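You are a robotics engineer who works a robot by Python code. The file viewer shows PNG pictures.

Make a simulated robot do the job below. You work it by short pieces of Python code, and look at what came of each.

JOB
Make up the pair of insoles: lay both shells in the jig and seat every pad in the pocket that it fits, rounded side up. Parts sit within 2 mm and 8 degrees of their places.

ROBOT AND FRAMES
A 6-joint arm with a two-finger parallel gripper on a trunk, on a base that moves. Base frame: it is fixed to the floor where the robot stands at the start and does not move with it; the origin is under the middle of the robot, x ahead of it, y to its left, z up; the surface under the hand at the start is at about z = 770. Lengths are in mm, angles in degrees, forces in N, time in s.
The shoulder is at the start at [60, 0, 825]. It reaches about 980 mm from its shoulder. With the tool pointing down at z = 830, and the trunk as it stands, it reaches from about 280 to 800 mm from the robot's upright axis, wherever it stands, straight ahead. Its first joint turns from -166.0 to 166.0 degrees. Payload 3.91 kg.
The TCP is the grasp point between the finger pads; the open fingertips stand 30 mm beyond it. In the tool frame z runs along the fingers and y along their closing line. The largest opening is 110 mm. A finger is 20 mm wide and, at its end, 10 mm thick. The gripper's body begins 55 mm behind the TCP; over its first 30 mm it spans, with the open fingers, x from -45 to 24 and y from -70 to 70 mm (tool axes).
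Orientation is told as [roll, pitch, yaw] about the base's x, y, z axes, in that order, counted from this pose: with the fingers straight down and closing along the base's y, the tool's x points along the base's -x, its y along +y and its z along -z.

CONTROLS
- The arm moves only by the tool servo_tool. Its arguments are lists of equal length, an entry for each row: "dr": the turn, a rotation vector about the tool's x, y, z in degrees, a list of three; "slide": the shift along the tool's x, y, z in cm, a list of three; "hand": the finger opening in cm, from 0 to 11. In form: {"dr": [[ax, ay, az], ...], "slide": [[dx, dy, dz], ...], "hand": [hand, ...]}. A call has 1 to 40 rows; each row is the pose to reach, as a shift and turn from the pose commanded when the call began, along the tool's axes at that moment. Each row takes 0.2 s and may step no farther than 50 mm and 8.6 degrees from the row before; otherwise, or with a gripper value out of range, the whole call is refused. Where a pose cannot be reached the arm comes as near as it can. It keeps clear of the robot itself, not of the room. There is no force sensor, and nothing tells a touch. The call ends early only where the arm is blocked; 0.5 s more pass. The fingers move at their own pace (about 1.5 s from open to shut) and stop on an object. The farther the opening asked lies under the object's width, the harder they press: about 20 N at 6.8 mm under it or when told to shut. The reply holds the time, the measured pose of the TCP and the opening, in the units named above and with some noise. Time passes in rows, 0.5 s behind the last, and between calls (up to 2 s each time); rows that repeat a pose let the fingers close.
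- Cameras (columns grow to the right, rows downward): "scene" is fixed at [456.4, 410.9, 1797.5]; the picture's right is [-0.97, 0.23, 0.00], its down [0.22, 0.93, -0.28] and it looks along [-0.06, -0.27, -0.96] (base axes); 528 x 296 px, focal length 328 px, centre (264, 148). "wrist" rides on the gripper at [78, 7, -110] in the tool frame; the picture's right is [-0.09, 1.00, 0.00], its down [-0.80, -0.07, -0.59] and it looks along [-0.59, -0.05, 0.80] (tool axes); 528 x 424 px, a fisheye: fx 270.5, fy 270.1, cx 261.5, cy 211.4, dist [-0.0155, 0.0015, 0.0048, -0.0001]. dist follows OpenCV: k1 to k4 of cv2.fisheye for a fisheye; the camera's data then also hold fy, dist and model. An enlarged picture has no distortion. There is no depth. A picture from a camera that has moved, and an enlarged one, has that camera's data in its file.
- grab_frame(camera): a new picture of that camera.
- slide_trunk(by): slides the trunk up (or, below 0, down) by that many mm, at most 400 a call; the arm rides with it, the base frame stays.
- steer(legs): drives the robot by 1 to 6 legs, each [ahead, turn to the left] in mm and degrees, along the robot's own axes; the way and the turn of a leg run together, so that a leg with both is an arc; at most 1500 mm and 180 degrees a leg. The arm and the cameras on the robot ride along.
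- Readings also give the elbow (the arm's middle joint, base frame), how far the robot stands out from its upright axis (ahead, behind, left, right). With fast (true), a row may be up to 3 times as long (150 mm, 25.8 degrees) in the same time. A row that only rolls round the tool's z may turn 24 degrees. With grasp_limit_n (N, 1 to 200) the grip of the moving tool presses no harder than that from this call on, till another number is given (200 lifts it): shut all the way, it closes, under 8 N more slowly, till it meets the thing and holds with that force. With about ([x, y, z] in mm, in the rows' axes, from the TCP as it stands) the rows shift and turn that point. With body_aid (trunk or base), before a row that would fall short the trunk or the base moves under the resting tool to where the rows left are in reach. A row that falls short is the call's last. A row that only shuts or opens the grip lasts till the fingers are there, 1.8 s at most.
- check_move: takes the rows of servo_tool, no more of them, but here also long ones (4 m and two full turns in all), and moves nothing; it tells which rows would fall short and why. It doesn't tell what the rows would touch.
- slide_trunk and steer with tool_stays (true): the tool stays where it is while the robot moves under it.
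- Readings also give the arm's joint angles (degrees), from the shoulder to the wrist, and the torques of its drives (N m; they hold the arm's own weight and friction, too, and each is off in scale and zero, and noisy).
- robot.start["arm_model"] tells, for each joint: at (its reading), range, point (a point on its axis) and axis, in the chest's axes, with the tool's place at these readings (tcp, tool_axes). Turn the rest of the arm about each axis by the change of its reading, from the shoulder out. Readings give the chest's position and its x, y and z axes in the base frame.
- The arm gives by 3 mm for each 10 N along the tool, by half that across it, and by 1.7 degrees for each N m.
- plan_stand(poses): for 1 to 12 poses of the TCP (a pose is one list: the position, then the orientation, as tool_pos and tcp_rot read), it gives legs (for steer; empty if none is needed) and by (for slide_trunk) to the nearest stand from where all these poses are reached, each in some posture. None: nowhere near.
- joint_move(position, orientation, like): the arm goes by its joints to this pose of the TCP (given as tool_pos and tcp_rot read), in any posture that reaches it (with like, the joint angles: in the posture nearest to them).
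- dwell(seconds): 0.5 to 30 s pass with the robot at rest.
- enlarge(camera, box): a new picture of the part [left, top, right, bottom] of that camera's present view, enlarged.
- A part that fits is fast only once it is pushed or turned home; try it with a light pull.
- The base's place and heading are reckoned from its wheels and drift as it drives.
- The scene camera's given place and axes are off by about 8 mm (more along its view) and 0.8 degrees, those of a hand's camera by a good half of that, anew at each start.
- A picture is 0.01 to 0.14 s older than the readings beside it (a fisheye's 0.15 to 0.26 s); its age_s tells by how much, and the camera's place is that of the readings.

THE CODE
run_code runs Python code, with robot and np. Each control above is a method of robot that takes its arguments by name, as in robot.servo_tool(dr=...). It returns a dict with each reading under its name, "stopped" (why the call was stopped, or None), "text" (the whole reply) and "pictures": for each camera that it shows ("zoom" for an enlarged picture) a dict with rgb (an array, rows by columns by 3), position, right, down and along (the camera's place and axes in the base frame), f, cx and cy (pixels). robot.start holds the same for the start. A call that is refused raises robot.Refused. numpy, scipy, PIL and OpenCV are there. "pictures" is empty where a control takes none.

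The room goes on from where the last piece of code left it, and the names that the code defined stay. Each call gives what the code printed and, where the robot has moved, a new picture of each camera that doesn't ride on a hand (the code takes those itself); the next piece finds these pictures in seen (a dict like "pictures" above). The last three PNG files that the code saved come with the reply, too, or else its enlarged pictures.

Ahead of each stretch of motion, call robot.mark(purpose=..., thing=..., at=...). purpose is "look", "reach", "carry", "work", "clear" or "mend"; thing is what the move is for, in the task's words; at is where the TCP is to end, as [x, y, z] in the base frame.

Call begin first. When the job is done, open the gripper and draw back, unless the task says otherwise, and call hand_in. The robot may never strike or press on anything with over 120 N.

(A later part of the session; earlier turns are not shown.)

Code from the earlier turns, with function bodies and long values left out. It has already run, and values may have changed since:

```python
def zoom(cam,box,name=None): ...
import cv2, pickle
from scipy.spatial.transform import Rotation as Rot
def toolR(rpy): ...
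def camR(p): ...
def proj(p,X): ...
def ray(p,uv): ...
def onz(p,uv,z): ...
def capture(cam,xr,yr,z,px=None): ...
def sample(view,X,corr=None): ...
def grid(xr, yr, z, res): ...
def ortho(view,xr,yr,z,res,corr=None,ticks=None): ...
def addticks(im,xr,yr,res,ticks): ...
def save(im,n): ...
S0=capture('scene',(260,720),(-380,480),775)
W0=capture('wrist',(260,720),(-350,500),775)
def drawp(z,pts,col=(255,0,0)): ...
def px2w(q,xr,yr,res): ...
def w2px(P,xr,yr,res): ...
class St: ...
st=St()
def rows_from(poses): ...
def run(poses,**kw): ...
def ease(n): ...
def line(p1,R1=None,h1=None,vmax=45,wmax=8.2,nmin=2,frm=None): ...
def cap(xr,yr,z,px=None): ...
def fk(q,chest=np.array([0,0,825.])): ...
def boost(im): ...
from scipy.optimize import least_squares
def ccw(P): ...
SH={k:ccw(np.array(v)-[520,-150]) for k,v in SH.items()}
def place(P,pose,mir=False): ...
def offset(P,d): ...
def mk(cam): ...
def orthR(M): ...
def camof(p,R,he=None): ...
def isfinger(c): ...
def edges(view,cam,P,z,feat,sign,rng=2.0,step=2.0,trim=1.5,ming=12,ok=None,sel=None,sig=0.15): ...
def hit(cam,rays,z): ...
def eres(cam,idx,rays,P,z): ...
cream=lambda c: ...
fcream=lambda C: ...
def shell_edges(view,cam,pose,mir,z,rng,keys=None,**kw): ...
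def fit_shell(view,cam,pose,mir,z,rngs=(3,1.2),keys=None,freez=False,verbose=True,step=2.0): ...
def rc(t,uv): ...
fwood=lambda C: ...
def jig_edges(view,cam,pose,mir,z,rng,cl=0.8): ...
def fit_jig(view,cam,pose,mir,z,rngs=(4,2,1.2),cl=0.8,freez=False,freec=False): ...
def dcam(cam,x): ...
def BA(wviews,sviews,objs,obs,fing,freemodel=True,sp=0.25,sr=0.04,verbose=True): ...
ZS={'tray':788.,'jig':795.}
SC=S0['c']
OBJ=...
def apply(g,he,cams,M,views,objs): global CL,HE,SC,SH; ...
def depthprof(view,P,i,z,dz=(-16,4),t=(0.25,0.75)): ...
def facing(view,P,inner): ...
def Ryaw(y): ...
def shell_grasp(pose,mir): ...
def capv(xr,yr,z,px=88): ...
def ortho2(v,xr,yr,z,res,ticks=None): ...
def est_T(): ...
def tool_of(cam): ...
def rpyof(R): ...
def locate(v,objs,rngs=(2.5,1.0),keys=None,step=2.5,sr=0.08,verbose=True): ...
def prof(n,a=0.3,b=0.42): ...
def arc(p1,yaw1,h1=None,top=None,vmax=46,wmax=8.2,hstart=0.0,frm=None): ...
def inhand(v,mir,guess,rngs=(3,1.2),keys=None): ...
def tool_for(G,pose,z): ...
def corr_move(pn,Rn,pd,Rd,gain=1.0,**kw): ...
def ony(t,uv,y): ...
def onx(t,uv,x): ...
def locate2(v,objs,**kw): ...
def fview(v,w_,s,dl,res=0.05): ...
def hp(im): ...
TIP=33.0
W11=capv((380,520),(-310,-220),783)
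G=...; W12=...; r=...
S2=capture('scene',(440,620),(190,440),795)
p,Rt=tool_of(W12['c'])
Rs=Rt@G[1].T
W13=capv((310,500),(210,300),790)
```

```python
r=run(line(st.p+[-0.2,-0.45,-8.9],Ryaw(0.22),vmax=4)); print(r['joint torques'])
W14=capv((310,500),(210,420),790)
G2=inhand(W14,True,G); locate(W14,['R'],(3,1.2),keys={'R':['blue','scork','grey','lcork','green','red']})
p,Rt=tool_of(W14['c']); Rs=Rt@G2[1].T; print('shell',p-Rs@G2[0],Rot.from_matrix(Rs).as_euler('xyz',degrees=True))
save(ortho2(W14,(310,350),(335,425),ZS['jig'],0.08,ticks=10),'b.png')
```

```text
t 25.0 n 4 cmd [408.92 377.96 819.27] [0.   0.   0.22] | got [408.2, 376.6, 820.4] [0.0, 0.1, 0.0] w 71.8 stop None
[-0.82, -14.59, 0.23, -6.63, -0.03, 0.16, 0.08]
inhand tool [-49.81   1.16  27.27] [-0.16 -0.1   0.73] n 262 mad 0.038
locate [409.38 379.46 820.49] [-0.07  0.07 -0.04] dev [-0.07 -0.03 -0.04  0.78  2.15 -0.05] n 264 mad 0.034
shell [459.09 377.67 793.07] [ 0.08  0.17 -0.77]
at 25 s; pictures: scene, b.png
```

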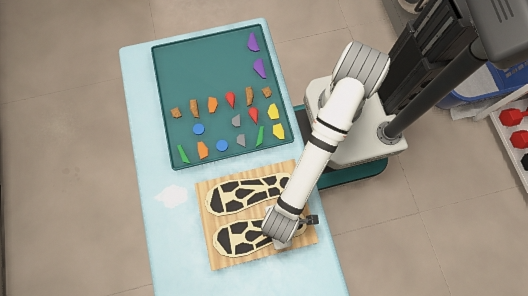

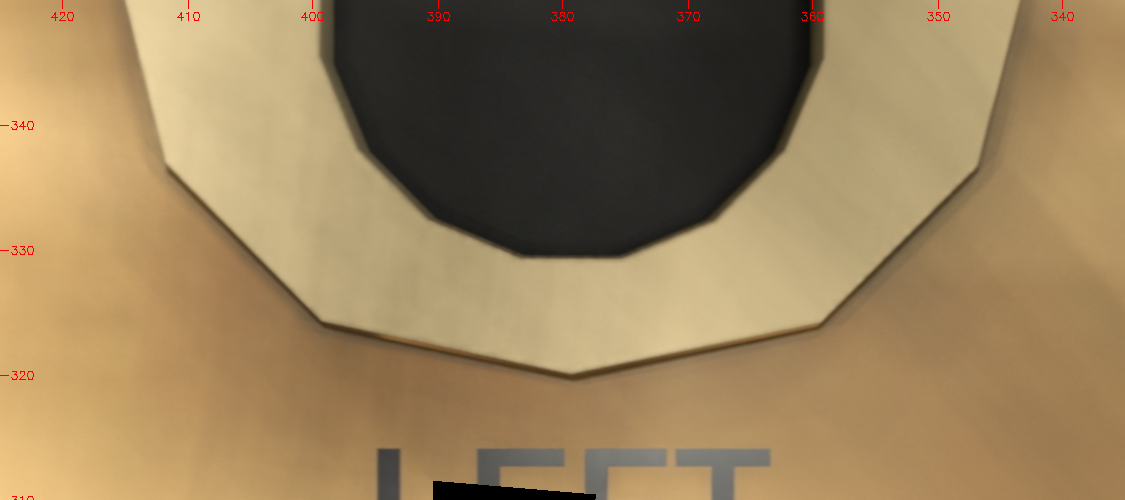

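```python
OBJ['L']=dict(pose=np.array([459.1,377.8,-0.77]),mir=True,z='seat',kind='shell')
def centroid(P):
    Q=np.roll(P,-1,0); c=P[:,0]*Q[:,1]-P[:,1]*Q[:,0]; return ((P+Q)*c[:,None]).sum(0)/(3*c.sum())
PK=[k for k in SH if k!='out']; CEN={k:centroid(SH[k]) for k in PK}
def padpoly(k,mir,pose,c=0.6): return place(offset(SH[k]-CEN[k],-c),pose,mir)
xr,yr,res=(285,680),(-320,135),0.25
imW=ortho2(W0,xr,yr,781.5,res); imS=ortho2(S0,xr,yr,781.5,res)
hs=cv2.cvtColor(imS,cv2.COLOR_RGB2HSV).astype(int)
m=(~((hs[...,0]>72)&(hs[...,0]<98)&(hs[...,1]>40))&(hs[...,2]>85)).astype(np.uint8); m=cv2.morphologyEx(m,cv2.MORPH_OPEN,np.ones((5,5)))
n,lab,stt,cen=cv2.connectedComponentsWithStats(m); PADS=[]
for i in range(1,n):
    A=stt[i,4]*res*res
    if not 600<A<2600: continue
    c=px2w(cen[i],xr,yr,res)
    if c[1]<-100 and c[0]>365 or c[1]>122: continue
    x0,y0=int(cen[i][0])-220,int(cen[i][1])-220; mm=np.pad(lab==i,220)[y0+220:y0+660,x0+220:x0+660]; best=[]
    for k in PK:
        for mir in(False,True):
            b=(0,0)
            for th in np.arange(-180,180,2):
                t=np.zeros((440,440),np.uint8); q=w2px(padpoly(k,mir,[c[0],c[1],th]),xr,yr,res)-[x0,y0]; cv2.fillPoly(t,[np.round(q*16).astype(np.int32)],1,shift=4)
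                iou=(t&mm).sum()/(t|mm).sum()
                if iou>b[0]: b=(iou,th)
            best.append((round(b[0],3),k,mir,int(b[1])))
    best.sort(reverse=True); print(c,imS[lab==i].mean(0).round(),best[:3])
    PADS.append(dict(k=best[0][1],mir=best[0][2],pose=np.array([c[0],c[1],best[0][3]],float)))
print(len(PADS)); save(imW[::2,::2].copy(),'a.png')
```

```text
[636.43 -62.18] [181. 135.  84.] [(np.float64(0.957), 'scork', True, -80), (np.float64(0.867), 'scork', False, 100), (np.float64(0.818), 'grey', True, 106)]
[638.88  84.87] [ 84. 177. 101.] [(np.float64(0.963), 'green', True, -90), (np.float64(0.781), 'green', False, -62), (np.float64(0.664), 'lcork', False, -90)]
[574.7   12.18] [ 85. 145. 211.] [(np.float64(0.954), 'blue', True, 58), (np.float64(0.953), 'blue', False, -58), (np.float64(0.715), 'scork', True, 84)]
[576.6   85.52] [227. 147.  76.] [(np.float64(0.924), 'orange', False, 92), (np.float64(0.908), 'yellow', True, 88), (np.float64(0.859), 'yellow', False, 104)]
[574.81 -63.99] [172. 127.  78.] [(np.float64(0.972), 'lcork', False, 80), (np.float64(0.81), 'lcork', True, -76), (np.float64(0.765), 'orange', False, -92)]
[512.85  85.63] [ 86. 145. 212.] [(np.float64(0.962), 'blue', True, -126), (np.float64(0.961), 'blue', False, -4), (np.float64(0.719), 'scork', False, -126)]
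[513.66 -61.32] [225. 141.  69.] [(np.float64(0.918), 'orange', True, -100), (np.float64(0.9), 'yellow', False, -100), (np.float64(0.859), 'yellow', True, -114)]
[450.38 -67.58] [174.  62.  54.] [(np.float64(0.972), 'red', False, -90), (np.float64(0.969), 'red', True, -90), (np.float64(0.804), 'orange', False, -98)]
[449.53  15.81] [150. 149. 148.] [(np.float64(0.978), 'grey', False, -100), (np.float64(0.852), 'grey', True, 78), (np.float64(0.815), 'scork', False, 78)]
[448.84  83.51] [154. 154. 152.] [(np.float64(0.978), 'grey', True, 80), (np.float64(0.848), 'grey', False, -98), (np.float64(0.817), 'scork', True, -104)]
[386.6   86.24] [ 83. 177. 101.] [(np.float64(0.976), 'green', False, -100), (np.float64(0.788), 'green', True, -128), (np.float64(0.661), 'lcork', True, -100)]
[388.37   5.8 ] [195.  73.  64.] [(np.float64(0.957), 'red', False, -90), (np.float64(0.955), 'red', True, -92), (np.float64(0.809), 'orange', False, -102)]
[387.46 -62.75] [129.  90.  54.] [(np.float64(0.924), 'lcork', True, 90), (np.float64(0.801), 'lcork', False, 68), (np.float64(0.734), 'orange', True, -98)]
[ 327.14 -155.98] [110.  77. 139.] [(np.float64(0.964), 'purple', True, 0), (np.float64(0.756), 'purple', False, -164), (np.float64(0.695), 'lcork', False, 80)]
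[ 326.62 -257.41] [136.  96. 171.] [(np.float64(0.947), 'purple', False, 0), (np.float64(0.755), 'purple', True, 164), (np.float64(0.681), 'lcork', True, -80)]
[324.5   84.46] [227. 206.  84.] [(np.float64(0.924), 'yellow', True, -88), (np.float64(0.847), 'yellow', False, -78), (np.float64(0.834), 'orange', False, -88)]
[324.18  15.05] [226. 204.  81.] [(np.float64(0.922), 'yellow', False, 92), (np.float64(0.844), 'yellow', True, 78), (np.float64(0.833), 'orange', True, 88)]
[326.26 -60.53] [151. 109.  66.] [(np.float64(0.986), 'scork', False, -78), (np.float64(0.881), 'scork', True, 102), (np.float64(0.811), 'grey', False, 100)]
18
at 25 s; pictures: a.png
```

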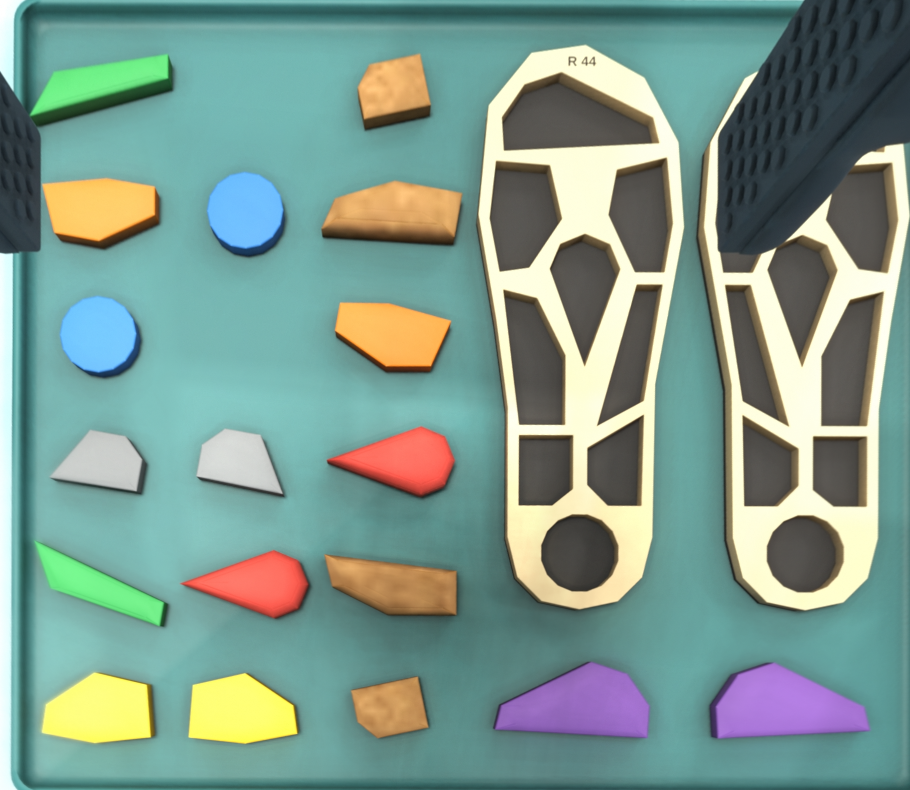

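```python
PCOL=dict(scork=(181,135,84),lcork=(172,127,78),green=(84,177,101),blue=(85,145,211),orange=(227,147,76),red=(195,73,64),grey=(152,152,152),purple=(136,96,171),yellow=(227,206,84))
def chroma(c): c=np.asarray(c,float); return c/np.maximum(np.linalg.norm(c,axis=-1,keepdims=True),1)
def pad_edges(view,cam,k,P,z,rng,sel=None,step=1.5,ming=15):
    def feat(C):
        n=C.shape[1]; cin=C[:,:8].mean(1,keepdims=True); return -np.linalg.norm(C-cin,axis=-1)/1.3
    pc=chroma(PCOL[k])
    def ok(a,b):
        return (np.linalg.norm(chroma(a)-pc,axis=-1)<(0.13 if k!='grey' else 0.06))&(a.max(-1)>60)&~(isfinger(b)&(k not in('blue','purple')))
    return edges(view,cam,P,z,feat,1,rng,ok=ok,sel=sel,step=step,ming=ming)
def fit_pad(views,pd,z,c=0.6,rngs=(2,1.2,0.8),freez=True,freec=True,verbose=True):
    x=np.r_[pd['pose'],z,c]
    for rng in rngs:
        E=[pad_edges(v,v['c'],pd['k'],padpoly(pd['k'],pd['mir'],x[:3],x[4]),x[3],rng) for v in views]
        def f(q):
            P=padpoly(pd['k'],pd['mir'],q[:3],q[4] if freec else c)
            return np.concatenate([eres(v['c'],e[0],e[1],P,q[3] if freez else z) for v,e in zip(views,E)]+[[0.02*(q[3]-z),0.02*(q[4]-c)]])
        s=least_squares(f,x,loss='cauchy',f_scale=0.15); x=s.x
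    if verbose: print(pd['k'],pd['mir'],x,[len(e[0]) for e in E],'mad %.3f'%np.median(abs(s.fun)))
    return x,E
for pd in PADS:
    x,E=fit_pad([S0,W0],pd,781.5); pd['pose']=x[:3]; pd['z']=x[3]; pd['c']=x[4]
vis=ortho2(W0,(290,670),(-110,130),781.3,0.25)
for pd in PADS: cv2.polylines(vis,[np.round(w2px(padpoly(pd['k'],pd['mir'],pd['pose'],pd['c']),(290,670),(-110,130),0.25)*16).astype(np.int32)],True,(0,0,0),1,cv2.LINE_AA,4)
save(vis,'a.png')
```

```text
scork True [636.1  -61.61 -78.83 782.36   0.61] [69, 69] mad 0.061
green True [638.75  85.05 -90.8  782.44   0.62] [103, 104] mad 0.042
blue True [574.64  12.58  56.02 782.1    0.6 ] [48, 48] mad 0.074
orange False [576.35  86.01  90.38 782.4    0.39] [91, 91] mad 0.069
lcork False [573.85 -63.32  80.08 784.31   0.94] [90, 96] mad 0.127
blue True [ 512.88   86.01 -123.74  781.96    0.59] [48, 48] mad 0.069
orange True [ 513.53  -60.94 -100.85  782.25    0.44] [91, 91] mad 0.040
red False [449.67 -66.59 -89.44 782.36   0.36] [84, 90] mad 0.128
grey False [449.43  15.94 -99.63 781.95   0.63] [75, 75] mad 0.031
grey True [448.83  83.84  79.21 782.11   0.63] [75, 74] mad 0.033
green False [386.72  86.36 -99.48 781.93   0.68] [103, 104] mad 0.051
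red False [388.34   6.43 -90.05 781.79   0.67] [90, 88] mad 0.086
lcork True [387.18 -62.56  90.31 782.02   0.89] [98, 101] mad 0.145
purple True [ 327.39 -154.95   -0.79  782.13    0.71] [119, 119] mad 0.046
purple False [ 326.98 -256.63    0.41  782.17    0.71] [119, 119] mad 0.057
yellow True [324.76  84.98 -90.81 782.41   0.42] [91, 91] mad 0.043
yellow False [324.44  15.47  90.31 782.26   0.44] [91, 91] mad 0.025
scork False [326.36 -60.24 -77.45 781.87   0.64] [69, 69] mad 0.050
at 25 s; pictures: a.png
```

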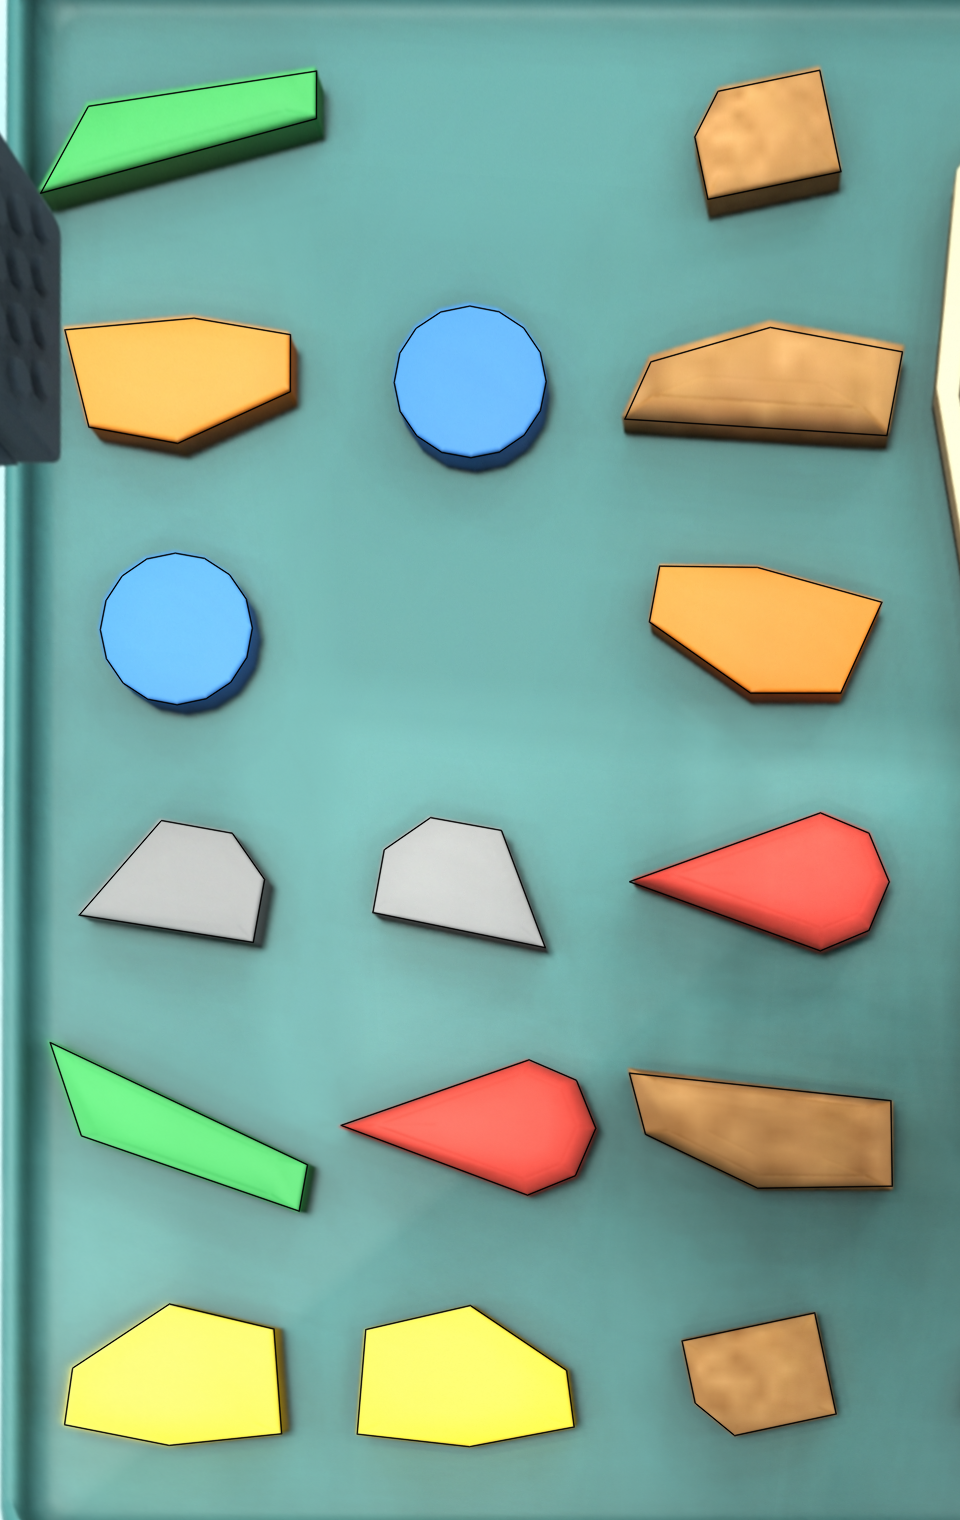

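```python
def parea(A,B):
    a,_=cv2.intersectConvexConvex(np.float32(A),np.float32(B)); return a
def foot(c,yaw,w_,extra=0,th=10,hw=10):
    return [place(np.array([[-hw,s*w_/2],[hw,s*w_/2],[hw,s*(w_/2+extra+th)],[-hw,s*(w_/2+extra+th)]]),[c[0],c[1],yaw]) for s in(1,-1)]
def clipw(P,c,yaw,hw=9.5):
    Q=place(P-c,[0,0,-yaw]); pts=[q for q in Q if abs(q[0])<=hw]
    for a,b in zip(Q,np.roll(Q,-1,0)):
        for xx in(-hw,hw):
            if (a[0]-xx)*(b[0]-xx)<0: pts.append(a+(b-a)*(xx-a[0])/(b[0]-a[0]))
    return np.array(pts)
for k in PK:
    if k=='blue': continue
    P=offset(SH[k],-0.6); print('==',k,CEN[k],P.round(1).tolist())
    for i in range(len(P)):
        e=P[(i+1)%len(P)]-P[i]; L=np.linalg.norm(e); yaw=np.degrees(np.arctan2(e[1],e[0])); u=e/L; nrm=np.array([-u[1],u[0]])
        d=(P-P[i])@nrm; j=np.argmax(d); s=(P[j]-P[i])@u; y_=(yaw+90)%180-90
        c=P[i]+u*s+nrm*d[j]/2
        ov={q:round(sum(parea(F,SH[q]) for F in foot(c,y_,d[j],2))) for q in PK if q!=k}
        print('  edge',i,'yaw %.1f L %.1f vertex at %.1f w %.1f com %.1f'%(y_,L,s,d[j],(CEN[k]-P[i])@u),{q:a for q,a in ov.items() if a>0})
```

```text
== scork [-68.37  17.01] [[-85.9, 29.7], [-86.1, 13.7], [-78.2, 3.6], [-52.2, 3.4], [-51.9, 29.3]]
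  edge 0 yaw 89.3 L 16.0 vertex at 25.9 w 34.0 com 12.5 {'blue': 118, 'lcork': 43}
  edge 1 yaw -51.9 L 12.8 vertex at 8.8 w 36.5 com 8.4 {'blue': 19, 'lcork': 54}
  edge 2 yaw -0.5 L 26.0 vertex at -8.0 w 26.0 com 9.7 {'blue': 58, 'grey': 12}
  edge 3 yaw 89.4 L 25.9 vertex at 10.0 w 34.0 com 13.4 {'blue': 47, 'lcork': 108}
  edge 4 yaw -0.6 L 34.0 vertex at 26.0 w 26.0 com 16.3 {'grey': 47}
== grey [-67.13 -19.47] [[-58.3, -4.7], [-76.3, -4.5], [-86.4, -14.3], [-86.6, -30.4], [-42.5, -31.8]]
  edge 0 yaw -0.6 L 18.0 vertex at -16.1 w 27.0 com 8.7 {'scork': 2, 'lcork': 7, 'green': 2}
  edge 1 yaw 44.3 L 14.1 vertex at -5.1 w 43.2 com 3.9 {'scork': 111, 'green': 40}
  edge 2 yaw 89.4 L 16.0 vertex at 17.0 w 44.1 com 4.9 {'green': 78}
  edge 3 yaw -1.9 L 44.1 vertex at 27.5 w 26.6 com 19.1 {'scork': 74}
  edge 4 yaw -59.8 L 31.4 vertex at 23.4 w 37.4 com 23.0 {'green': 32}
== lcork [-15.44  21.4 ] [[-45.8, 29.3], [-46.1, 7.3], [-12.0, 7.0], [16.1, 20.7], [20.2, 36.6]]
  edge 0 yaw 89.4 L 21.9 vertex at -8.0 w 66.0 com 7.6 {'scork': 17, 'yellow': 19}
  edge 1 yaw -0.6 L 34.0 vertex at 66.0 w 29.9 com 30.5 {'red': 240}
  edge 2 yaw 26.0 L 31.3 vertex at -20.6 w 34.8 com 3.2 {'scork': 21, 'green': 19}
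  edge 3 yaw 75.5 L 16.4 vertex at -7.2 w 62.1 com -7.3 {'scork': 66, 'red': 93}
  edge 4 yaw 6.3 L 66.4 vertex at 35.3 w 25.8 com 37.1 {'red': 70}
== green [-11.43 -27.35] [[22.6, -29.5], [-46.1, -9.9], [-34.5, -31.8], [22.5, -41.5]]
  edge 0 yaw -15.9 L 71.5 vertex at 54.3 w 17.9 com 33.3 {'grey': 7}
  edge 1 yaw -62.0 L 24.9 vertex at 49.6 w 51.5 com 31.7 {'red': 24, 'orange': 62}
  edge 2 yaw -9.6 L 57.8 vertex at -15.1 w 19.7 com 22.0 {'scork': 2, 'grey': 54}
  edge 3 yaw 89.3 L 11.9 vertex at 30.8 w 69.0 com 13.7 {'grey': 76, 'red': 229}
== red [22.61 -3.42] [[43.1, 8.4], [31.2, 13.5], [-16.0, -3.0], [30.8, -20.5], [42.8, -15.6], [47.9, -3.7]]
  edge 0 yaw -23.3 L 13.0 vertex at 49.8 w 33.8 com 14.2 {'lcork': 150}
  edge 1 yaw 19.3 L 50.0 vertex at 11.6 w 32.0 com 13.7 {'lcork': 14, 'orange': 88}
  edge 2 yaw -20.5 L 50.0 vertex at 38.4 w 32.0 com 36.3 {'green': 11, 'yellow': 45}
  edge 3 yaw 22.2 L 13.0 vertex at -36.8 w 33.8 com -1.1 {'lcork': 40, 'green': 82}
  edge 4 yaw 66.8 L 13.0 vertex at -11.6 w 59.0 com 3.2 {'lcork': 27, 'orange': 217}
  edge 5 yaw -68.0 L 13.0 vertex at 24.6 w 59.1 com 9.7 {'green': 1, 'yellow': 203}
== yellow [59.2  27.42] [[56.6, 43.3], [30.6, 38.5], [32.3, 24.6], [56.2, 8.3], [82.2, 14.1], [84.5, 40.0]]
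  edge 0 yaw 10.4 L 26.5 vertex at 6.7 w 34.3 com 0.3 {}
  edge 1 yaw -82.8 L 14.0 vertex at 5.3 w 53.7 com 14.6 {'lcork': 7, 'purple': 40}
  edge 2 yaw -34.3 L 28.9 vertex at 34.4 w 42.1 com 20.6 {'red': 1, 'purple': 5}
  edge 3 yaw 12.6 L 26.7 vertex at -18.4 w 35.1 com 7.1 {'red': 211}
  edge 4 yaw 85.0 L 26.0 vertex at 19.8 w 53.6 com 11.2 {'lcork': 15, 'purple': 73}
  edge 5 yaw -6.7 L 28.1 vertex at 24.4 w 34.8 com 23.6 {'red': 11}
== orange [ 58.03 -32.81] [[79.8, -20.1], [57.8, -15.9], [29.8, -28.6], [29.7, -42.5], [53.5, -46.8], [85.6, -44.1]]
  edge 0 yaw -10.8 L 22.4 vertex at 45.1 w 31.4 com 19.0 {'green': 3, 'red': 238}
  edge 1 yaw 24.3 L 30.8 vertex at -13.7 w 37.1 com 6.8 {'purple': 1}
  edge 2 yaw 89.5 L 14.0 vertex at 15.1 w 55.9 com 4.0 {'green': 44, 'purple': 28}
  edge 3 yaw -10.1 L 24.2 vertex at 23.1 w 31.1 com 26.2 {}
  edge 4 yaw 4.8 L 32.2 vertex at 6.9 w 30.4 com 5.6 {'red': 2}
  edge 5 yaw -76.5 L 24.7 vertex at 14.6 w 54.0 com 17.4 {'green': 47, 'purple': 25}
== purple [106.13   2.49] [[90.6, 35.9], [93.9, -40.1], [105.7, -37.3], [128.3, 7.6], [122.4, 25.6], [106.5, 36.7]]
  edge 0 yaw -87.5 L 76.1 vertex at 30.0 w 36.5 com 34.1 {'yellow': 8}
  edge 1 yaw 13.5 L 12.2 vertex at 14.6 w 74.7 com 21.9 {'yellow': 34}
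  edge 2 yaw 63.3 L 50.2 vertex at 58.6 w 46.4 com 35.7 {'yellow': 81}
  edge 3 yaw -71.9 L 19.0 vertex at -34.6 w 47.5 com 2.1 {'orange': 45}
  edge 4 yaw -34.9 L 19.4 vertex at -14.2 w 70.2 com 0.1 {'orange': 34}
  edge 5 yaw 2.9 L 15.9 vertex at 16.4 w 76.1 com 2.1 {'yellow': 26, 'orange': 8}
at 25 s; pictures: none, as the robot has not moved
```

```python
for pd in PADS:
    if pd['k'] in('yellow','orange','purple','grey'):
        a,_=fit_pad([S0],pd,782.1,freez=False,verbose=False); b,_=fit_pad([W0],pd,782.1,freez=False,verbose=False); print(pd['k'],a,b)
GS=dict(purple=(0,32),green=(0,49),grey=(3,20),scork=(3,12),lcork=(4,36),red=(2,41),yellow=(5,20),orange=(4,9))
def grasp_local(k,mir):
    if k=='blue':
        P=offset(SH[k],-0.6); e=np.roll(P,-1,0)-P; a=(np.degrees(np.arctan2(e[:,1],e[:,0]))+11.25)%22.5-11.25
        c,yaw,w_=np.zeros(2),a.mean(),2*np.mean(np.linalg.norm(P-CEN[k],axis=1))*np.cos(np.pi/16)
    else:
        i,s=GS[k]; P=offset(SH[k]-CEN[k],-0.6); e=P[(i+1)%len(P)]-P[i]; u=e/np.linalg.norm(e); n=np.array([-u[1],u[0]])
        yaw=(np.degrees(np.arctan2(u[1],u[0]))+90)%180-90; c0=P[i]+u*s
        q=clipw(P,c0,yaw); w_=np.ptp(q[:,1]); c=c0+n*w_/2
    if mir: c=c*[1,-1]; yaw=-yaw
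    if yaw<-60: yaw+=180
    return c,yaw,w_
reds=[p for p in PADS if p['k']=='red']; reds[1]['mir']=True
blues=[p for p in PADS if p['k']=='blue']; blues[0]['mir']=False
for pd,a in((blues[0],0),(blues[1],0)):
    best=None
    for th in np.arange(-11,12,2.):
        q=dict(pd); q['pose']=np.r_[pd['pose'][:2],th]; x,E=fit_pad([S0,W0],q,782.1,verbose=False)
        r_=np.mean(np.abs(np.concatenate([eres(v['c'],e[0],e[1],padpoly('blue',pd['mir'],x[:3],x[4]),x[3]) for v,e in zip([S0,W0],E)])))
        if best is None or r_<best[0]: best=(r_,x)
    pd['pose']=best[1][:3]; print('blue',best)
x,E=fit_pad([S0,W0],reds[1],782.1); reds[1]['pose']=x[:3]
ORDER=[[p for p in PADS if p['k']==k and p['mir']==m][0] for k in('purple','green','grey','scork','blue','lcork','red','yellow','orange') for m in(False,True)]
def pick_pose(pd):
    c,yaw,w_=grasp_local(pd['k'],pd['mir']); return place(c[None],pd['pose'])[0],yaw+pd['pose'][2],w_
def seat_pose(pd):
    o=OBJ['L' if pd['mir'] else 'R']; return np.r_[place(CEN[pd['k']][None],o['pose'],pd['mir'])[0],o['pose'][2]]
from scipy.spatial import cKDTree
def dens(P): return np.concatenate([np.linspace(a,b,60) for a,b in zip(P,np.roll(P,-1,0))])
for n,pd in enumerate(ORDER):
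    c,yaw,w_=pick_pose(pd); F=np.concatenate([dens(f) for f in foot(c,yaw,w_+10)])
    d=min([cKDTree(dens(padpoly(q['k'],q['mir'],q['pose']))).query(F)[0].min() for q in ORDER[n+1:]]+[99])
    cl,yl,_=grasp_local(pd['k'],False); cl=cl+CEN[pd['k']]
    ov={q['k']:round(sum(parea(f,offset(SH[q['k']],-.6)) for f in foot(cl,yl,w_,2.5))) for q in ORDER[:n] if q['mir']==pd['mir']}
    print(n,pd['k'],pd['mir'],c,'yaw %.1f w %.1f'%(yaw,w_),'place yaw %.1f'%grasp_local(pd['k'],pd['mir'])[1],'room %.1f'%d,F.min(0),F.max(0),{a:b for a,b in ov.items() if b})
save(ortho2(W0,(280,700),(60,150),778,0.4,ticks=20),'a.png')
```

```text
orange [576.39  85.93  90.42 782.1    0.46] [576.52  86.1   90.31 782.1    0.31]
orange [ 513.54  -61.   -100.8   782.1     0.48] [ 513.6   -60.95 -100.89  782.1     0.4 ]
grey [449.46  15.99 -99.57 782.1    0.64] [449.38  15.91 -99.68 782.1    0.64]
grey [448.85  83.84  79.24 782.1    0.66] [448.83  83.85  79.19 782.1    0.6 ]
purple [ 327.39 -154.95   -0.82  782.1     0.74] [ 327.4  -154.97   -0.78  782.1     0.69]
purple [ 326.95 -256.59    0.44  782.1     0.75] [ 326.99 -256.72    0.41  782.1     0.68]
yellow [324.71  84.88 -90.84 782.1    0.46] [324.75  85.04 -90.82 782.1    0.36]
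yellow [324.41  15.41  90.29 782.1    0.45] [324.44  15.49  90.34 782.1    0.43]
blue (np.float64(0.09190995292743834), array([574.68,  12.57,  -9.13, 782.11,   0.58]))
blue (np.float64(0.09591457721248471), array([512.9 ,  86.02,  11.4 , 781.99,   0.58]))
red True [388.35   6.42 -91.25 781.78   0.68] [90, 89] mad 0.087
0 purple False [ 331.   -254.35] yaw 92.9 w 36.5 place yaw 92.5 room 57.5 [ 297.31 -266.01] [ 364.69 -242.68] {}
1 purple True [ 331.4  -157.26] yaw 86.7 w 36.5 place yaw 87.5 room 56.5 [ 297.66 -169.14] [ 365.14 -145.37] {}
2 green False [391.91 101.24] yaw -115.4 w 17.9 place yaw -15.9 room 21.6 [365.98  81.93] [417.84 120.56] {}
3 green True [636.3  100.61] yaw -74.9 w 17.9 place yaw 15.9 room 22.1 [610.56  84.7 ] [662.04 116.53] {}
4 grey False [450.99  14.69] yaw -101.5 w 26.6 place yaw -1.9 room 19.3 [421.26  -0.75] [480.73  30.13] {}
5 grey True [450.73  84.47] yaw 81.1 w 26.6 place yaw 1.9 room 14.2 [421.21  70.19] [480.25  98.74] {}
6 scork False [324.81 -59.85] yaw 12.0 w 34.0 place yaw 89.4 room 15.0 [308.4  -93.23] [341.22 -26.46] {}
7 scork True [637.37 -60.63] yaw 11.8 w 34.0 place yaw 90.6 room 39.0 [621.05 -94.  ] [653.69 -27.25] {}
8 blue False [574.68  12.57] yaw -9.7 w 37.2 place yaw -0.6 room 5.6 [559.17 -22.25] [590.19  47.4 ] {}
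9 blue True [512.9   86.02] yaw 12.0 w 37.2 place yaw 0.6 room 37.6 [496.15  51.05] [529.65 120.98] {}
10 lcork False [575.67 -62.32] yaw 86.4 w 25.8 place yaw 6.3 room 19.7 [547.17 -74.06] [604.17 -50.58] {}
11 lcork True [385.55 -61.27] yaw 84.0 w 25.8 place yaw -6.3 room 20.4 [356.74 -74.14] [414.37 -48.41] {}
12 red False [450.75 -71.95] yaw -109.9 w 32.0 place yaw -20.5 room 13.7 [418.21 -91.9 ] [483.29 -51.99] {'green': 9}
13 red True [387.2    1.08] yaw -70.8 w 32.0 place yaw 20.5 room 16.0 [354.65 -18.57] [419.75  20.72] {'green': 9}
14 yellow False [326.79  18.84] yaw 83.6 w 34.8 place yaw -6.7 room 29.3 [293.48   5.28] [360.09  32.4 ] {}
15 yellow True [327.08  81.58] yaw -84.1 w 34.8 place yaw 6.7 room 99.0 [293.82  68.29] [360.33  94.87] {}
16 orange False [574.42  89.21] yaw 95.2 w 30.4 place yaw 4.8 room 99.0 [543.45  76.54] [605.4  101.88] {}
17 orange True [511.05 -63.73] yaw -105.6 w 30.4 place yaw -4.8 room 99.0 [479.28 -81.5 ] [542.83 -45.97] {}
at 25 s; pictures: a.png
```

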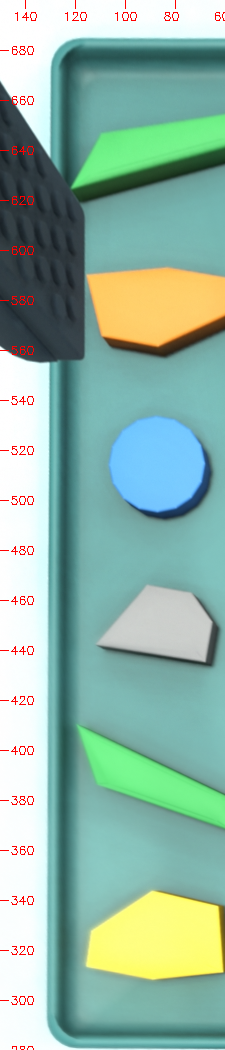

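```python
for b in blues: b['pose'][2]+=45
ZPT=782.1; ZFLOOR=773.2
for pd in PADS: pd['c']={'yellow':.45,'orange':.45,'purple':.72}.get(pd['k'],.62); pd['in']='tray'
def locate_tray(v,pads,rngs=(3,1.5,0.8),sr=0.08,verbose=True):
    T=v['T']; x=np.zeros(6)
    def cam(x): Rt,pt=dcam((T[1],T[0]),x); return camof(pt,Rt)
    for rng in rngs:
        c=cam(x); obs=[]
        for pd in pads:
            P=padpoly(pd['k'],pd['mir'],pd['pose'],pd['c']); s,L=facing({'c':c},P,False)
            lim=-0.3 if pd['k'] in('red','lcork') else -0.9
            sel=[i for i in range(len(P)) if (s[i]>lim and not 0<s[i]<0.12 and not(pd['k'] in('red','lcork') and s[i]>0))]
            E=pad_edges(v,c,pd['k'],P,ZPT,rng,sel)
            if len(E[0])>8: obs.append((E[0],E[1],P,ZPT))
        def f(x):
            c=cam(x); rr=np.concatenate([eres(c,*o) for o in obs])/0.3
            rr=np.sign(rr)*np.sqrt(0.25*np.log1p(rr**2/0.25))
            return np.r_[rr,x[:3]/[sr,sr,0.3],x[3:]/[3,3,1.5]]
        s=least_squares(f,x); x=s.x
    v['c']=cam(x); p,Rt=tool_of(v['c']); rr=[eres(v['c'],*o) for o in obs]
    if verbose: print('tray loc',p,rpyof(Rt),'dev',x,'n',[len(a) for a in rr],'mad %.3f'%np.median(abs(np.concatenate(rr))))
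    return p,Rt
def cap_tool(x0,x1,y0,y1,z,px=88):
    """zoom tiles over a rectangle given in yawed hand axes (x ahead of camera, y left) at height z"""
    v=dict(cam='wrist'); v['T']=est_T(); v['c']=camof(*v['T']); b=robot.grab_frame(camera='wrist')['pictures']['wrist']; v['base']=b
    gx,gy=np.meshgrid(np.linspace(x0,x1,50),np.linspace(y0,y1,50)); Q=place(np.stack([gx.ravel(),gy.ravel()],1),[*v['T'][0][:2],rpyof(v['T'][1])[2]])
    uv=proj(mk(v['c'])(b),np.c_[Q,np.full(len(Q),z)]); uv=uv[(uv[:,0]>5)&(uv[:,0]<523)&(uv[:,1]>2)&(uv[:,1]<268)]
    lo,hi=uv.min(0)-4,uv.max(0)+4; sw=px*0.86; nn=np.ceil((hi-lo)/sw).astype(int); lo=(lo+hi)/2-nn*sw/2; v['tiles']=[]
    for i,j in sorted(set(map(tuple,np.floor((uv-lo)/sw).astype(int)))):
        l=int(np.clip(lo[0]+(i+.5)*sw-px/2,0,528-px)); t=int(np.clip(lo[1]+(j+.5)*sw-px/2,0,424-px)); v['tiles'].append(zoom('wrist',[l,t,l+px,t+px]))
    v['cmd']=(st.p.copy(),st.R.copy()); v['w']=st.last['grip_width']; return v
def show(v,c,half,z,res,polys=(),name='a.png'):
    xr=(c[0]-half,c[0]+half); yr=(c[1]-half,c[1]+half); im=ortho2(v,xr,yr,z,res,ticks=10)
    for P,col in polys: cv2.polylines(im,[np.round(w2px(P,xr,yr,res)*16).astype(np.int32)],True,col,1,cv2.LINE_AA,4)
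    if name: save(im,name)
    return im
NAME=dict(purple='toe pad',green='green side pad',grey='grey pad',scork='small cork pad',blue='heel pad',lcork='cork arch pad',red='red teardrop pad',yellow='yellow forefoot pad',orange='orange forefoot pad')
def nm(pd): return ('left ' if pd['mir'] else 'right ')+NAME[pd['k']]
robot.mark(purpose='clear',thing='left shell',at=list(st.p+[0,0,1]))
r=run([(st.p+[0,0,0.8],st.R,84)])
pd=ORDER[0]; c,yaw,w_=pick_pose(pd); ZG=ZPT+TIP-4.6
robot.mark(purpose='reach',thing=nm(pd),at=[c[0],c[1],ZG])
r=run(arc([c[0],c[1],ZG+14],yaw,w_+10,top=875,hstart=0.08))
V=cap_tool(-70,150,-110,110,ZPT); print(len(V['tiles']))
locate_tray(V,[p for p in PADS if p['in']=='tray'],(4,2,1,0.8))
save(V['base']['rgb'],'b.png'); show(V,c,60,ZPT,0.15,[(padpoly(pd['k'],pd['mir'],pd['pose'],pd['c']),(255,0,0))])
```

```text
t 25.8 n 1 cmd [408.92 377.96 820.07] [0.   0.   0.22] | got [408.2, 376.6, 820.0] [0.0, 0.1, 0.0] w 83.8 stop None
t 30.2 n 21 cmd [ 331.   -254.35  824.5 ] [ 0.    0.   92.89] | got [330.5, -254.8, 824.2] [0.0, -0.1, 92.9] w 46.6 stop None
15
tray loc [ 331.7  -252.15  822.82] [ 0.01 -0.09 92.88] dev [-0.01  0.01 -0.02  1.28  2.33 -1.61] n [36, 103] mad 0.077
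at 30 s; pictures: scene, b.png, a.png
```

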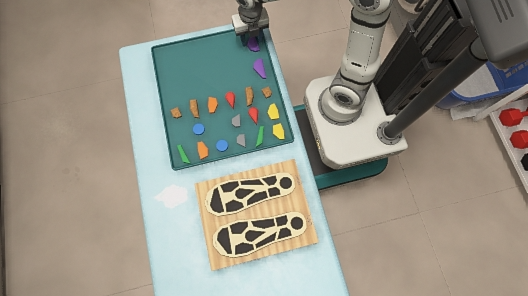

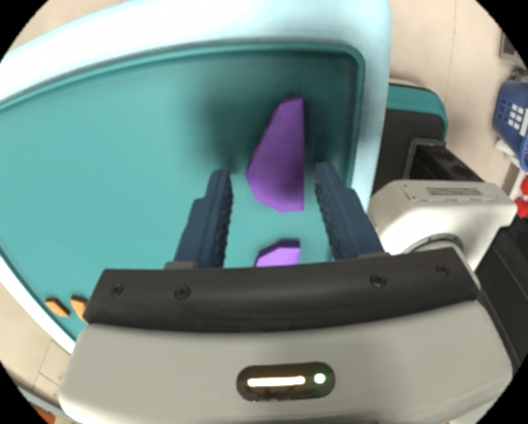

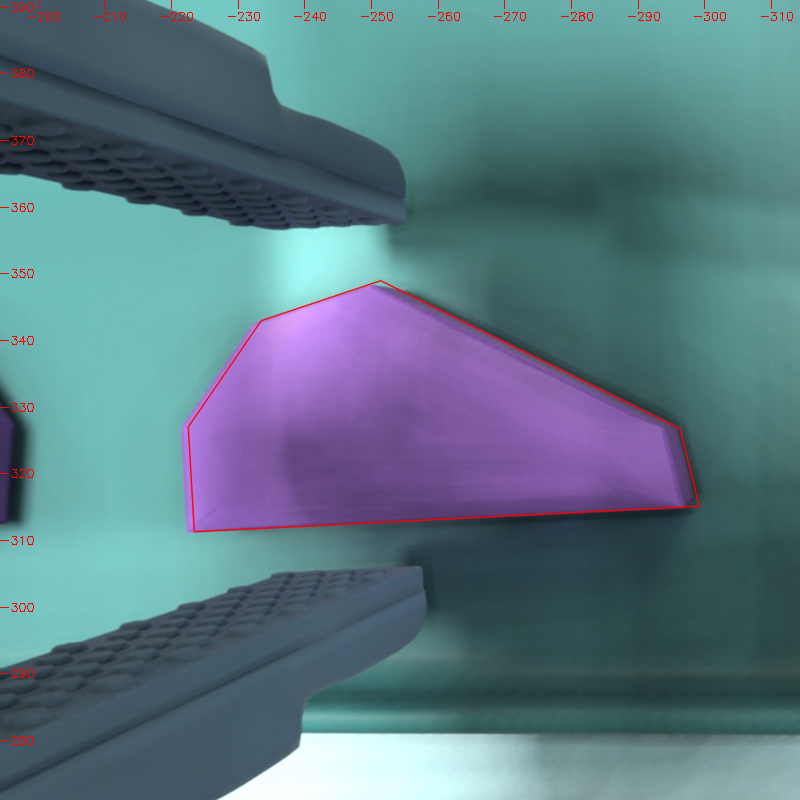

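```python
HW=8.9
TEAL=np.array([95,165,158.])
def sil_dir(k,teal=TEAL):
    t=teal/np.linalg.norm(teal); p=np.array(PCOL[k],float); n=p-(p@t)*t; return n/np.linalg.norm(n)
def sil_edges(v,cam,pd,x,c,rng,bg='teal',H=None):
    H=H or HW; k=pd['k']; P=padpoly(k,pd['mir'],x[:3],c); e=np.roll(P,-1,0)-P; L=np.linalg.norm(e,axis=1); n=np.stack([e[:,1],-e[:,0]],1)/L[:,None]
    s=np.sum((cam[1][:2]-P-e/2)*n,1)/(cam[1][2]-x[3]); nd=sil_dir(k); pc=chroma(PCOL[k]); tc=chroma(TEAL)
    lim={'red':-0.5,'lcork':-0.45}.get(k,-1.05)
    def ok(a,b): return (np.linalg.norm(chroma(b)-tc,axis=-1)<0.11)&(b[...,1]>b[...,2]-4)&(a@nd>0.07*np.linalg.norm(a,axis=-1))&~(isfinger(a)&(k not in('blue','purple')))
    out=[]
    for dz,sel in((0,np.where(s>0)[0]),(H,np.where((s<=0)&(s>lim))[0])):
        E=edges(v,cam,P,x[3]+dz,lambda C:C@nd,1,rng,ok=ok,sel=list(sel),step=1.0,ming=4); out.append((E[0],E[1],dz))
    return out
def fit_sil(v,pd,x0,rngs=(4,2,1,0.7),freec=False,freez=True,verbose=True):
    x=np.r_[x0,pd['c']]; cam=v['c']
    for rng in rngs:
        E=sil_edges(v,cam,pd,x,x[4],rng)
        def f(q):
            P=padpoly(pd['k'],pd['mir'],q[:3],q[4]); 
            return np.concatenate([eres(cam,i,r_,P,q[3]+dz) for i,r_,dz in E]+[[(0.02 if freez else 50)*(q[3]-x0[3]),(0.02 if freec else 50)*(q[4]-pd['c'])]])
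        s=least_squares(f,x,loss='soft_l1' if rng>1.5 else 'cauchy',f_scale=0.12); x=s.x
    if verbose:
        P=padpoly(pd['k'],pd['mir'],x[:3],x[4]); per={}
        for i,r_,dz in E:
            rr=eres(cam,i,r_,P,x[3]+dz)
            for j in set(i): per[int(j)]=(('b' if dz==0 else 't'),int((i==j).sum()),round(float(np.median(rr[i==j])),2))
        print(pd['k'],pd['mir'],x,'mad %.3f'%np.median(abs(s.fun)),per if verbose==2 else '')
    return x
V['c']=camof(*V['T']); print(V['T'][0],pd['pose'])
x=fit_sil(V,pd,np.r_[pd['pose'],ZFLOOR],verbose=2); x2=fit_sil(V,pd,x[:4],(1,.7),freec=True,verbose=2)
for q in PADS:
    a=fit_sil(W0,q,np.r_[q['pose'],ZFLOOR],(1,.7),freec=True,freez=False,verbose=0); b=fit_sil(S0,q,np.r_[q['pose'],ZFLOOR],(1,.7),freec=True,freez=False,verbose=0)
    print(q['k'],a[:3]-q['pose'],round(a[4],2),b[:3]-q['pose'],round(b[4],2))
def overlay(v,pd,x,name='a.png',half=48,extra=()):
    cam=v['c']; P=padpoly(pd['k'],pd['mir'],x[:3],pd['c']); zt=x[3]+HW; k=(cam[1][2]-zt)/(cam[1][2]-x[3]); B=cam[1][:2]+(P-cam[1][:2])*k
    return show(v,x[:2],half,zt,0.12,[(B,(0,0,255)),(P,(255,0,0))]+list(extra),name)
overlay(V,pd,x);
```

```text
[ 330.42 -254.48  824.43] [ 326.98 -256.63    0.41]
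purple False [ 325.25 -256.21    0.38  772.67    0.72] mad 0.034 {1: ('b', 5, -0.2), 2: ('b', 37, 0.01), 0: ('t', 32, 0.01), 3: ('t', 16, 0.04), 4: ('t', 17, 0.02), 5: ('t', 13, -0.06)}
purple False [ 325.19 -255.53    0.35  771.45    0.54] mad 0.018 {1: ('b', 3, 0.02), 2: ('b', 36, -0.0), 0: ('t', 36, -0.01), 3: ('t', 17, 0.01), 4: ('t', 17, 0.01), 5: ('t', 13, -0.02)}
scork [ 0.69 -0.19 -0.02] 0.91 [ 0.07 -0.23  0.02] 0.62
green [0.47 0.22 0.  ] 0.76 [ 0.4  -0.48 -0.02] 0.83
blue [ 0.45  0.08 -1.12] 0.65 [-0.   -0.47 -2.12] 0.67
orange [0.45 0.39 0.06] 0.57 [-0.31 -0.08  0.94] 0.41
lcork [ 1.46 -0.1   0.45] 0.64 [0.19 0.67 0.3 ] 0.47
blue [ 0.33  0.21 -0.51] 0.65 [-0.1  -0.21 -0.24] 0.48
orange [0.38 0.23 0.05] 0.67 [ 14.01  18.14 -35.65] 0.45
red [ 0.32 -0.25 -0.16] 0.59 [ 0.19 -0.16 -0.07] 0.5
grey [ 0.31  0.2  -0.06] 0.86 [ 0.2  -0.28 -0.1 ] 0.93
grey [ 0.81  0.23 -0.06] 1.2 [ 0.1  -0.21 -0.08] 0.81
green [-0.05  0.22 -0.15] 0.69 [ 0.04 -0.22 -0.18] 0.65
red [-0.12  0.25  0.52] 0.68 [-0.07  0.06 -0.28] 0.71
lcork [ 0.03  0.1  -1.05] 0.56 [ 0.01  0.52 -1.08] 0.62
purple [-0.11 -0.17  0.06] 0.6 [-0.62 -2.22 -0.15] 0.86
purple [-0.19 -0.77 -0.08] 0.72 [-0.1  -0.22 -0.27] 0.33
yellow [ 0.76  1.02 -3.07] 0.45 [-0.35 -0.93 -0.45] 0.45
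yellow [-0.01  0.08  0.02] 0.42 [-0.06 -0.51 -2.65] 0.45
scork [-0.1  -0.03 -0.03] 0.64 [ 0.17  0.31 -0.07] 0.36
at 30 s; pictures: a.png
```

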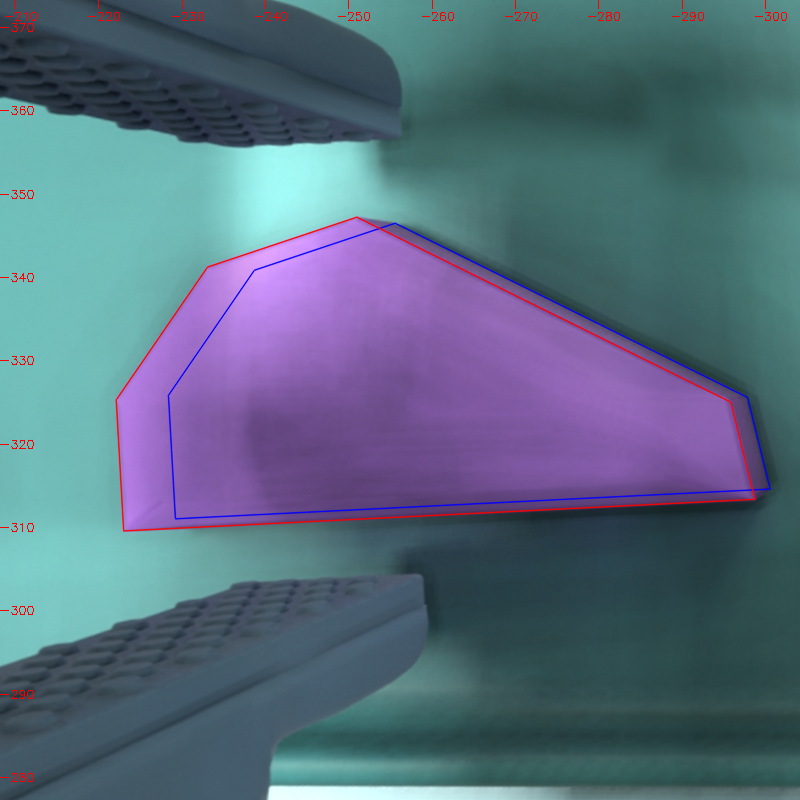

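```python
def all_edges(v,cam,pd,x,c,rng,H=None,bg='teal'):
    H=H or HW; k=pd['k']; P=padpoly(k,pd['mir'],x[:3],c); e=np.roll(P,-1,0)-P; L=np.linalg.norm(e,axis=1); n=np.stack([e[:,1],-e[:,0]],1)/L[:,None]
    s=np.sum((cam[1][:2]-P-e/2)*n,1)/(cam[1][2]-x[3]); nd=sil_dir(k); pc=chroma(PCOL[k]); tc=chroma(TEAL)
    lim={'red':-0.5,'lcork':-0.45}.get(k,-1.05)
    ispad=lambda a:(a@nd>0.5*(pc@nd)*np.linalg.norm(a,axis=-1))&(np.linalg.norm(chroma(a)-pc,axis=-1)<0.25)&~(isfinger(a)&(k not in('blue','purple')))
    isbg=lambda b:(b@nd<0.45*(pc@nd)*np.linalg.norm(b,axis=-1))&(b[...,1]>b[...,2]-12)&(b[...,1]>b[...,0]+4)
    ok=lambda a,b:ispad(a)&isbg(b)
    out=[]
    for tag,dz,sel in(('b',0,np.where(s>0)[0]),('t',H,np.where((s<=0)&(s>lim))[0])):
        E=edges(v,cam,P,x[3]+dz,lambda C:C@nd,1,rng,ok=ok,sel=list(sel),step=1.0,ming=4); out.append((E[0],E[1],tag))
    if rng<=1:
        E=edges(v,cam,P,x[3]+H,lambda C:C@pc,1,min(rng,0.6),ok=lambda a,b:ispad(a)&ispad(b),sel=list(np.where(s>0.13)[0]),step=1.0,ming=6); out.append((E[0],E[1],'w'))
    return out
def fit_sil(v,pd,x0,rngs=(4,2,1,0.7),sc=0.002,sz=50,sH=0.002,verbose=True,wb=0.5):
    x=np.r_[x0[:4],pd['c'],HW]; cam=v['c']
    for rng in rngs:
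        E=all_edges(v,cam,pd,x,x[4],rng,x[5])
        def f(q):
            P=padpoly(pd['k'],pd['mir'],q[:3],q[4]); R_=[]
            for i,r_,t in E:
                if not len(i): continue
                rr=eres(cam,i,r_,P,q[3]+(0 if t=='b' else q[5])); a=0.12 if rng<1.5 else 0.5
                cnt=np.bincount(i)[i]; R_.append(np.sign(rr)*a*np.sqrt(np.log1p((rr/a)**2))/0.06/np.sqrt(np.maximum(cnt,8))*(wb if t=='b' else 1))
            return np.concatenate(R_+[[(q[3]-x0[3])/sz,(q[4]-pd['c'])/sc,(q[5]-HW)/sH]])
        s=least_squares(f,x); x=s.x
    if verbose:
        P=padpoly(pd['k'],pd['mir'],x[:3],x[4]); per=[]
        for i,r_,t in E:
            if not len(i): continue
            rr=eres(cam,i,r_,P,x[3]+(0 if t=='b' else x[5]))
            for j in sorted(set(i)): per.append('%s%d:%d:%.2f'%(t,j,(i==j).sum(),np.median(rr[i==j])))
        print(pd['k'],pd['mir'],x,'sd',np.sqrt(np.diag(np.linalg.pinv(s.jac.T@s.jac))),' '.join(per) if verbose==2 else '')
    return x
x=fit_sil(V,pd,np.r_[pd['pose'],ZFLOOR],verbose=2); x2=fit_sil(V,pd,x[:4],(1,.7),sc=1,sH=5,verbose=2)
im=show(V,x[:2],48,x[3]+HW,0.1,name=None); save(boost(im//2+im//8),'a.png')
```

```text
purple False [ 325.26 -256.4     0.27  772.89    0.72    8.9 ] sd [0.04 0.1  0.14 0.15 0.   0.  ] b1:10:-0.31 b2:48:-0.04 t0:73:0.01 t3:16:0.03 t4:17:0.03 t5:13:-0.04 w1:10:0.02 w2:46:-0.31
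purple False [ 325.26 -256.3     0.3   773.84    0.67    7.73] sd [0.04 0.26 0.14 0.77 0.09 0.55] b1:10:-0.04 b2:48:0.10 t0:73:0.00 t3:16:0.01 t4:17:0.03 t5:13:-0.03 w1:10:0.02 w2:46:-0.36
at 30 s; pictures: a.png
```

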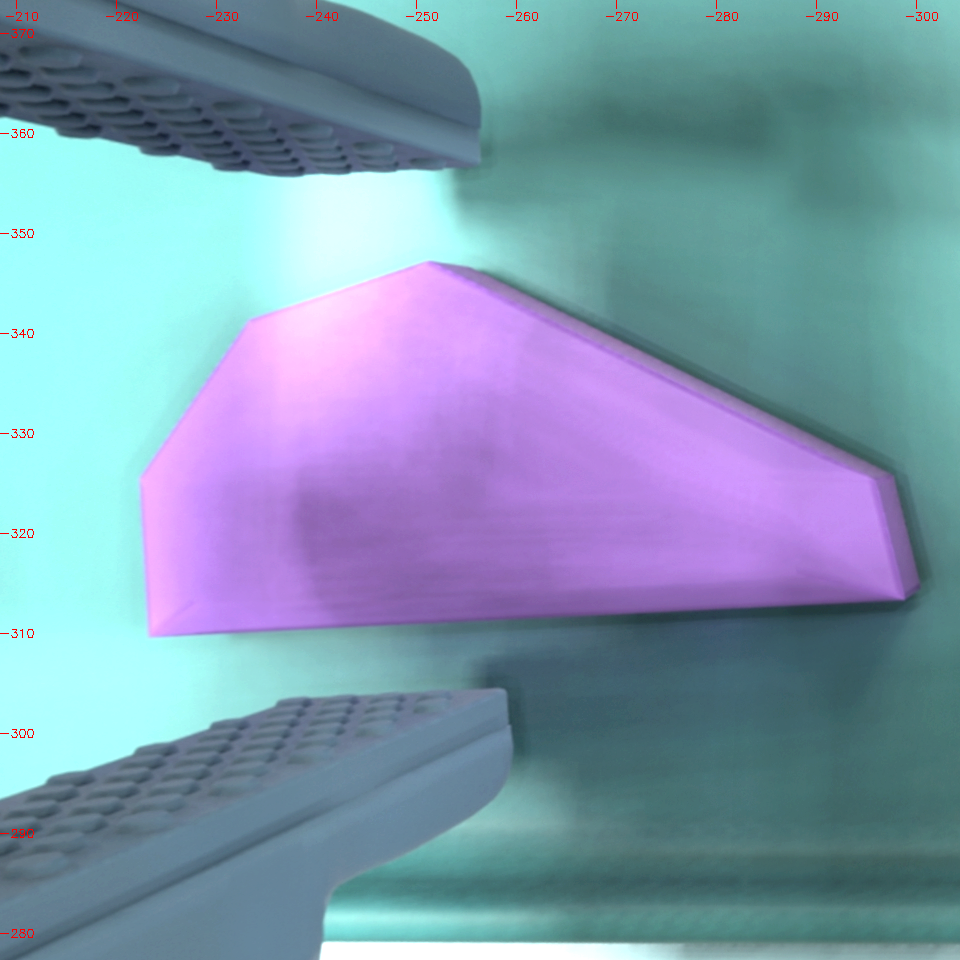

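```python
def hand_frame(v):
    p,R=tool_of(v['c']); return np.array([p[0],p[1],rpyof(R)[2]]),p[2]
def rel(pose,fr): return np.r_[place((np.array(pose[:2])-fr[:2])[None],[0,0,-fr[2]])[0],(pose[2]-fr[2]+180)%360-180]
def comp(r_,fr): return np.r_[place(np.array(r_[:2])[None],fr)[0],r_[2]+fr[2]]
def grasp_err(v,pd,x):
    cl,yl,w_=grasp_local(pd['k'],pd['mir']); fr,z=hand_frame(v)
    d=np.r_[place(cl[None],x[:3])[0]-fr[:2],(x[3]+HW+TIP-DEPTH)-z]; dy=(x[2]+yl-fr[2]+180)%360-180
    print('grasp err',d,round(dy,2)); return d,dy
DEPTH=4.6
def measure_held(pd,x0):
    V=cap_tool(-50,50,-26,26,ZPT); x=fit_sil(V,pd,x0,(3,1.5,1,0.7),sz=0.5,sc=0.1,verbose=2)
    fr,z=hand_frame(V); pd['rel']=rel(x[:3],fr); pd['dz']=z-x[3]; pd['cfit']=x[4]; pd['Vh']=V
    print('held rel',pd['rel'],'bottom below tcp %.2f'%pd['dz'],'free wall %.2f'%(pd['dz']-TIP),'w',st.last['grip_width'],'model w %.1f'%grasp_local(pd['k'],pd['mir'])[2]); return V,x
d,dy=grasp_err(V,pd,x)
robot.mark(purpose='reach',thing=nm(pd),at=list(st.p+d))
rows=line(st.p+d,Ryaw(rpyof(st.R)[2]+dy),vmax=7); rows.append((rows[-1][0],rows[-1][1],w_-5))
r=run(rows); print(r['joint torques'])
V,x=measure_held(pd,np.r_[x[:3],ZFLOOR]); overlay(V,pd,x);
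```

```text
grasp err [ -1.14   0.35 -14.24] -0.14
t 31.8 n 5 cmd [ 329.86 -254.    810.26] [ 0.    0.   92.75] | got [329.9, -254.2, 809.8] [0.0, 0.0, 92.9] w 35.6 stop None
[-0.79, -9.66, 0.6, -6.92, -0.05, 0.11, 0.13]
purple False [ 326.09 -255.44    0.25  774.22    0.6     8.9 ] sd [0.04 0.2  0.11 0.31 0.06 0.  ] b1:10:0.01 b2:48:0.04 t0:35:0.01 t3:16:0.02 t4:17:0.02 t5:13:0.00 w1:10:0.38 w2:44:-0.25
held rel [ -1.1    4.27 -92.65] bottom below tcp 35.84 free wall 2.84 w 35.6 model w 36.5
at 32 s; pictures: scene, a.png
```

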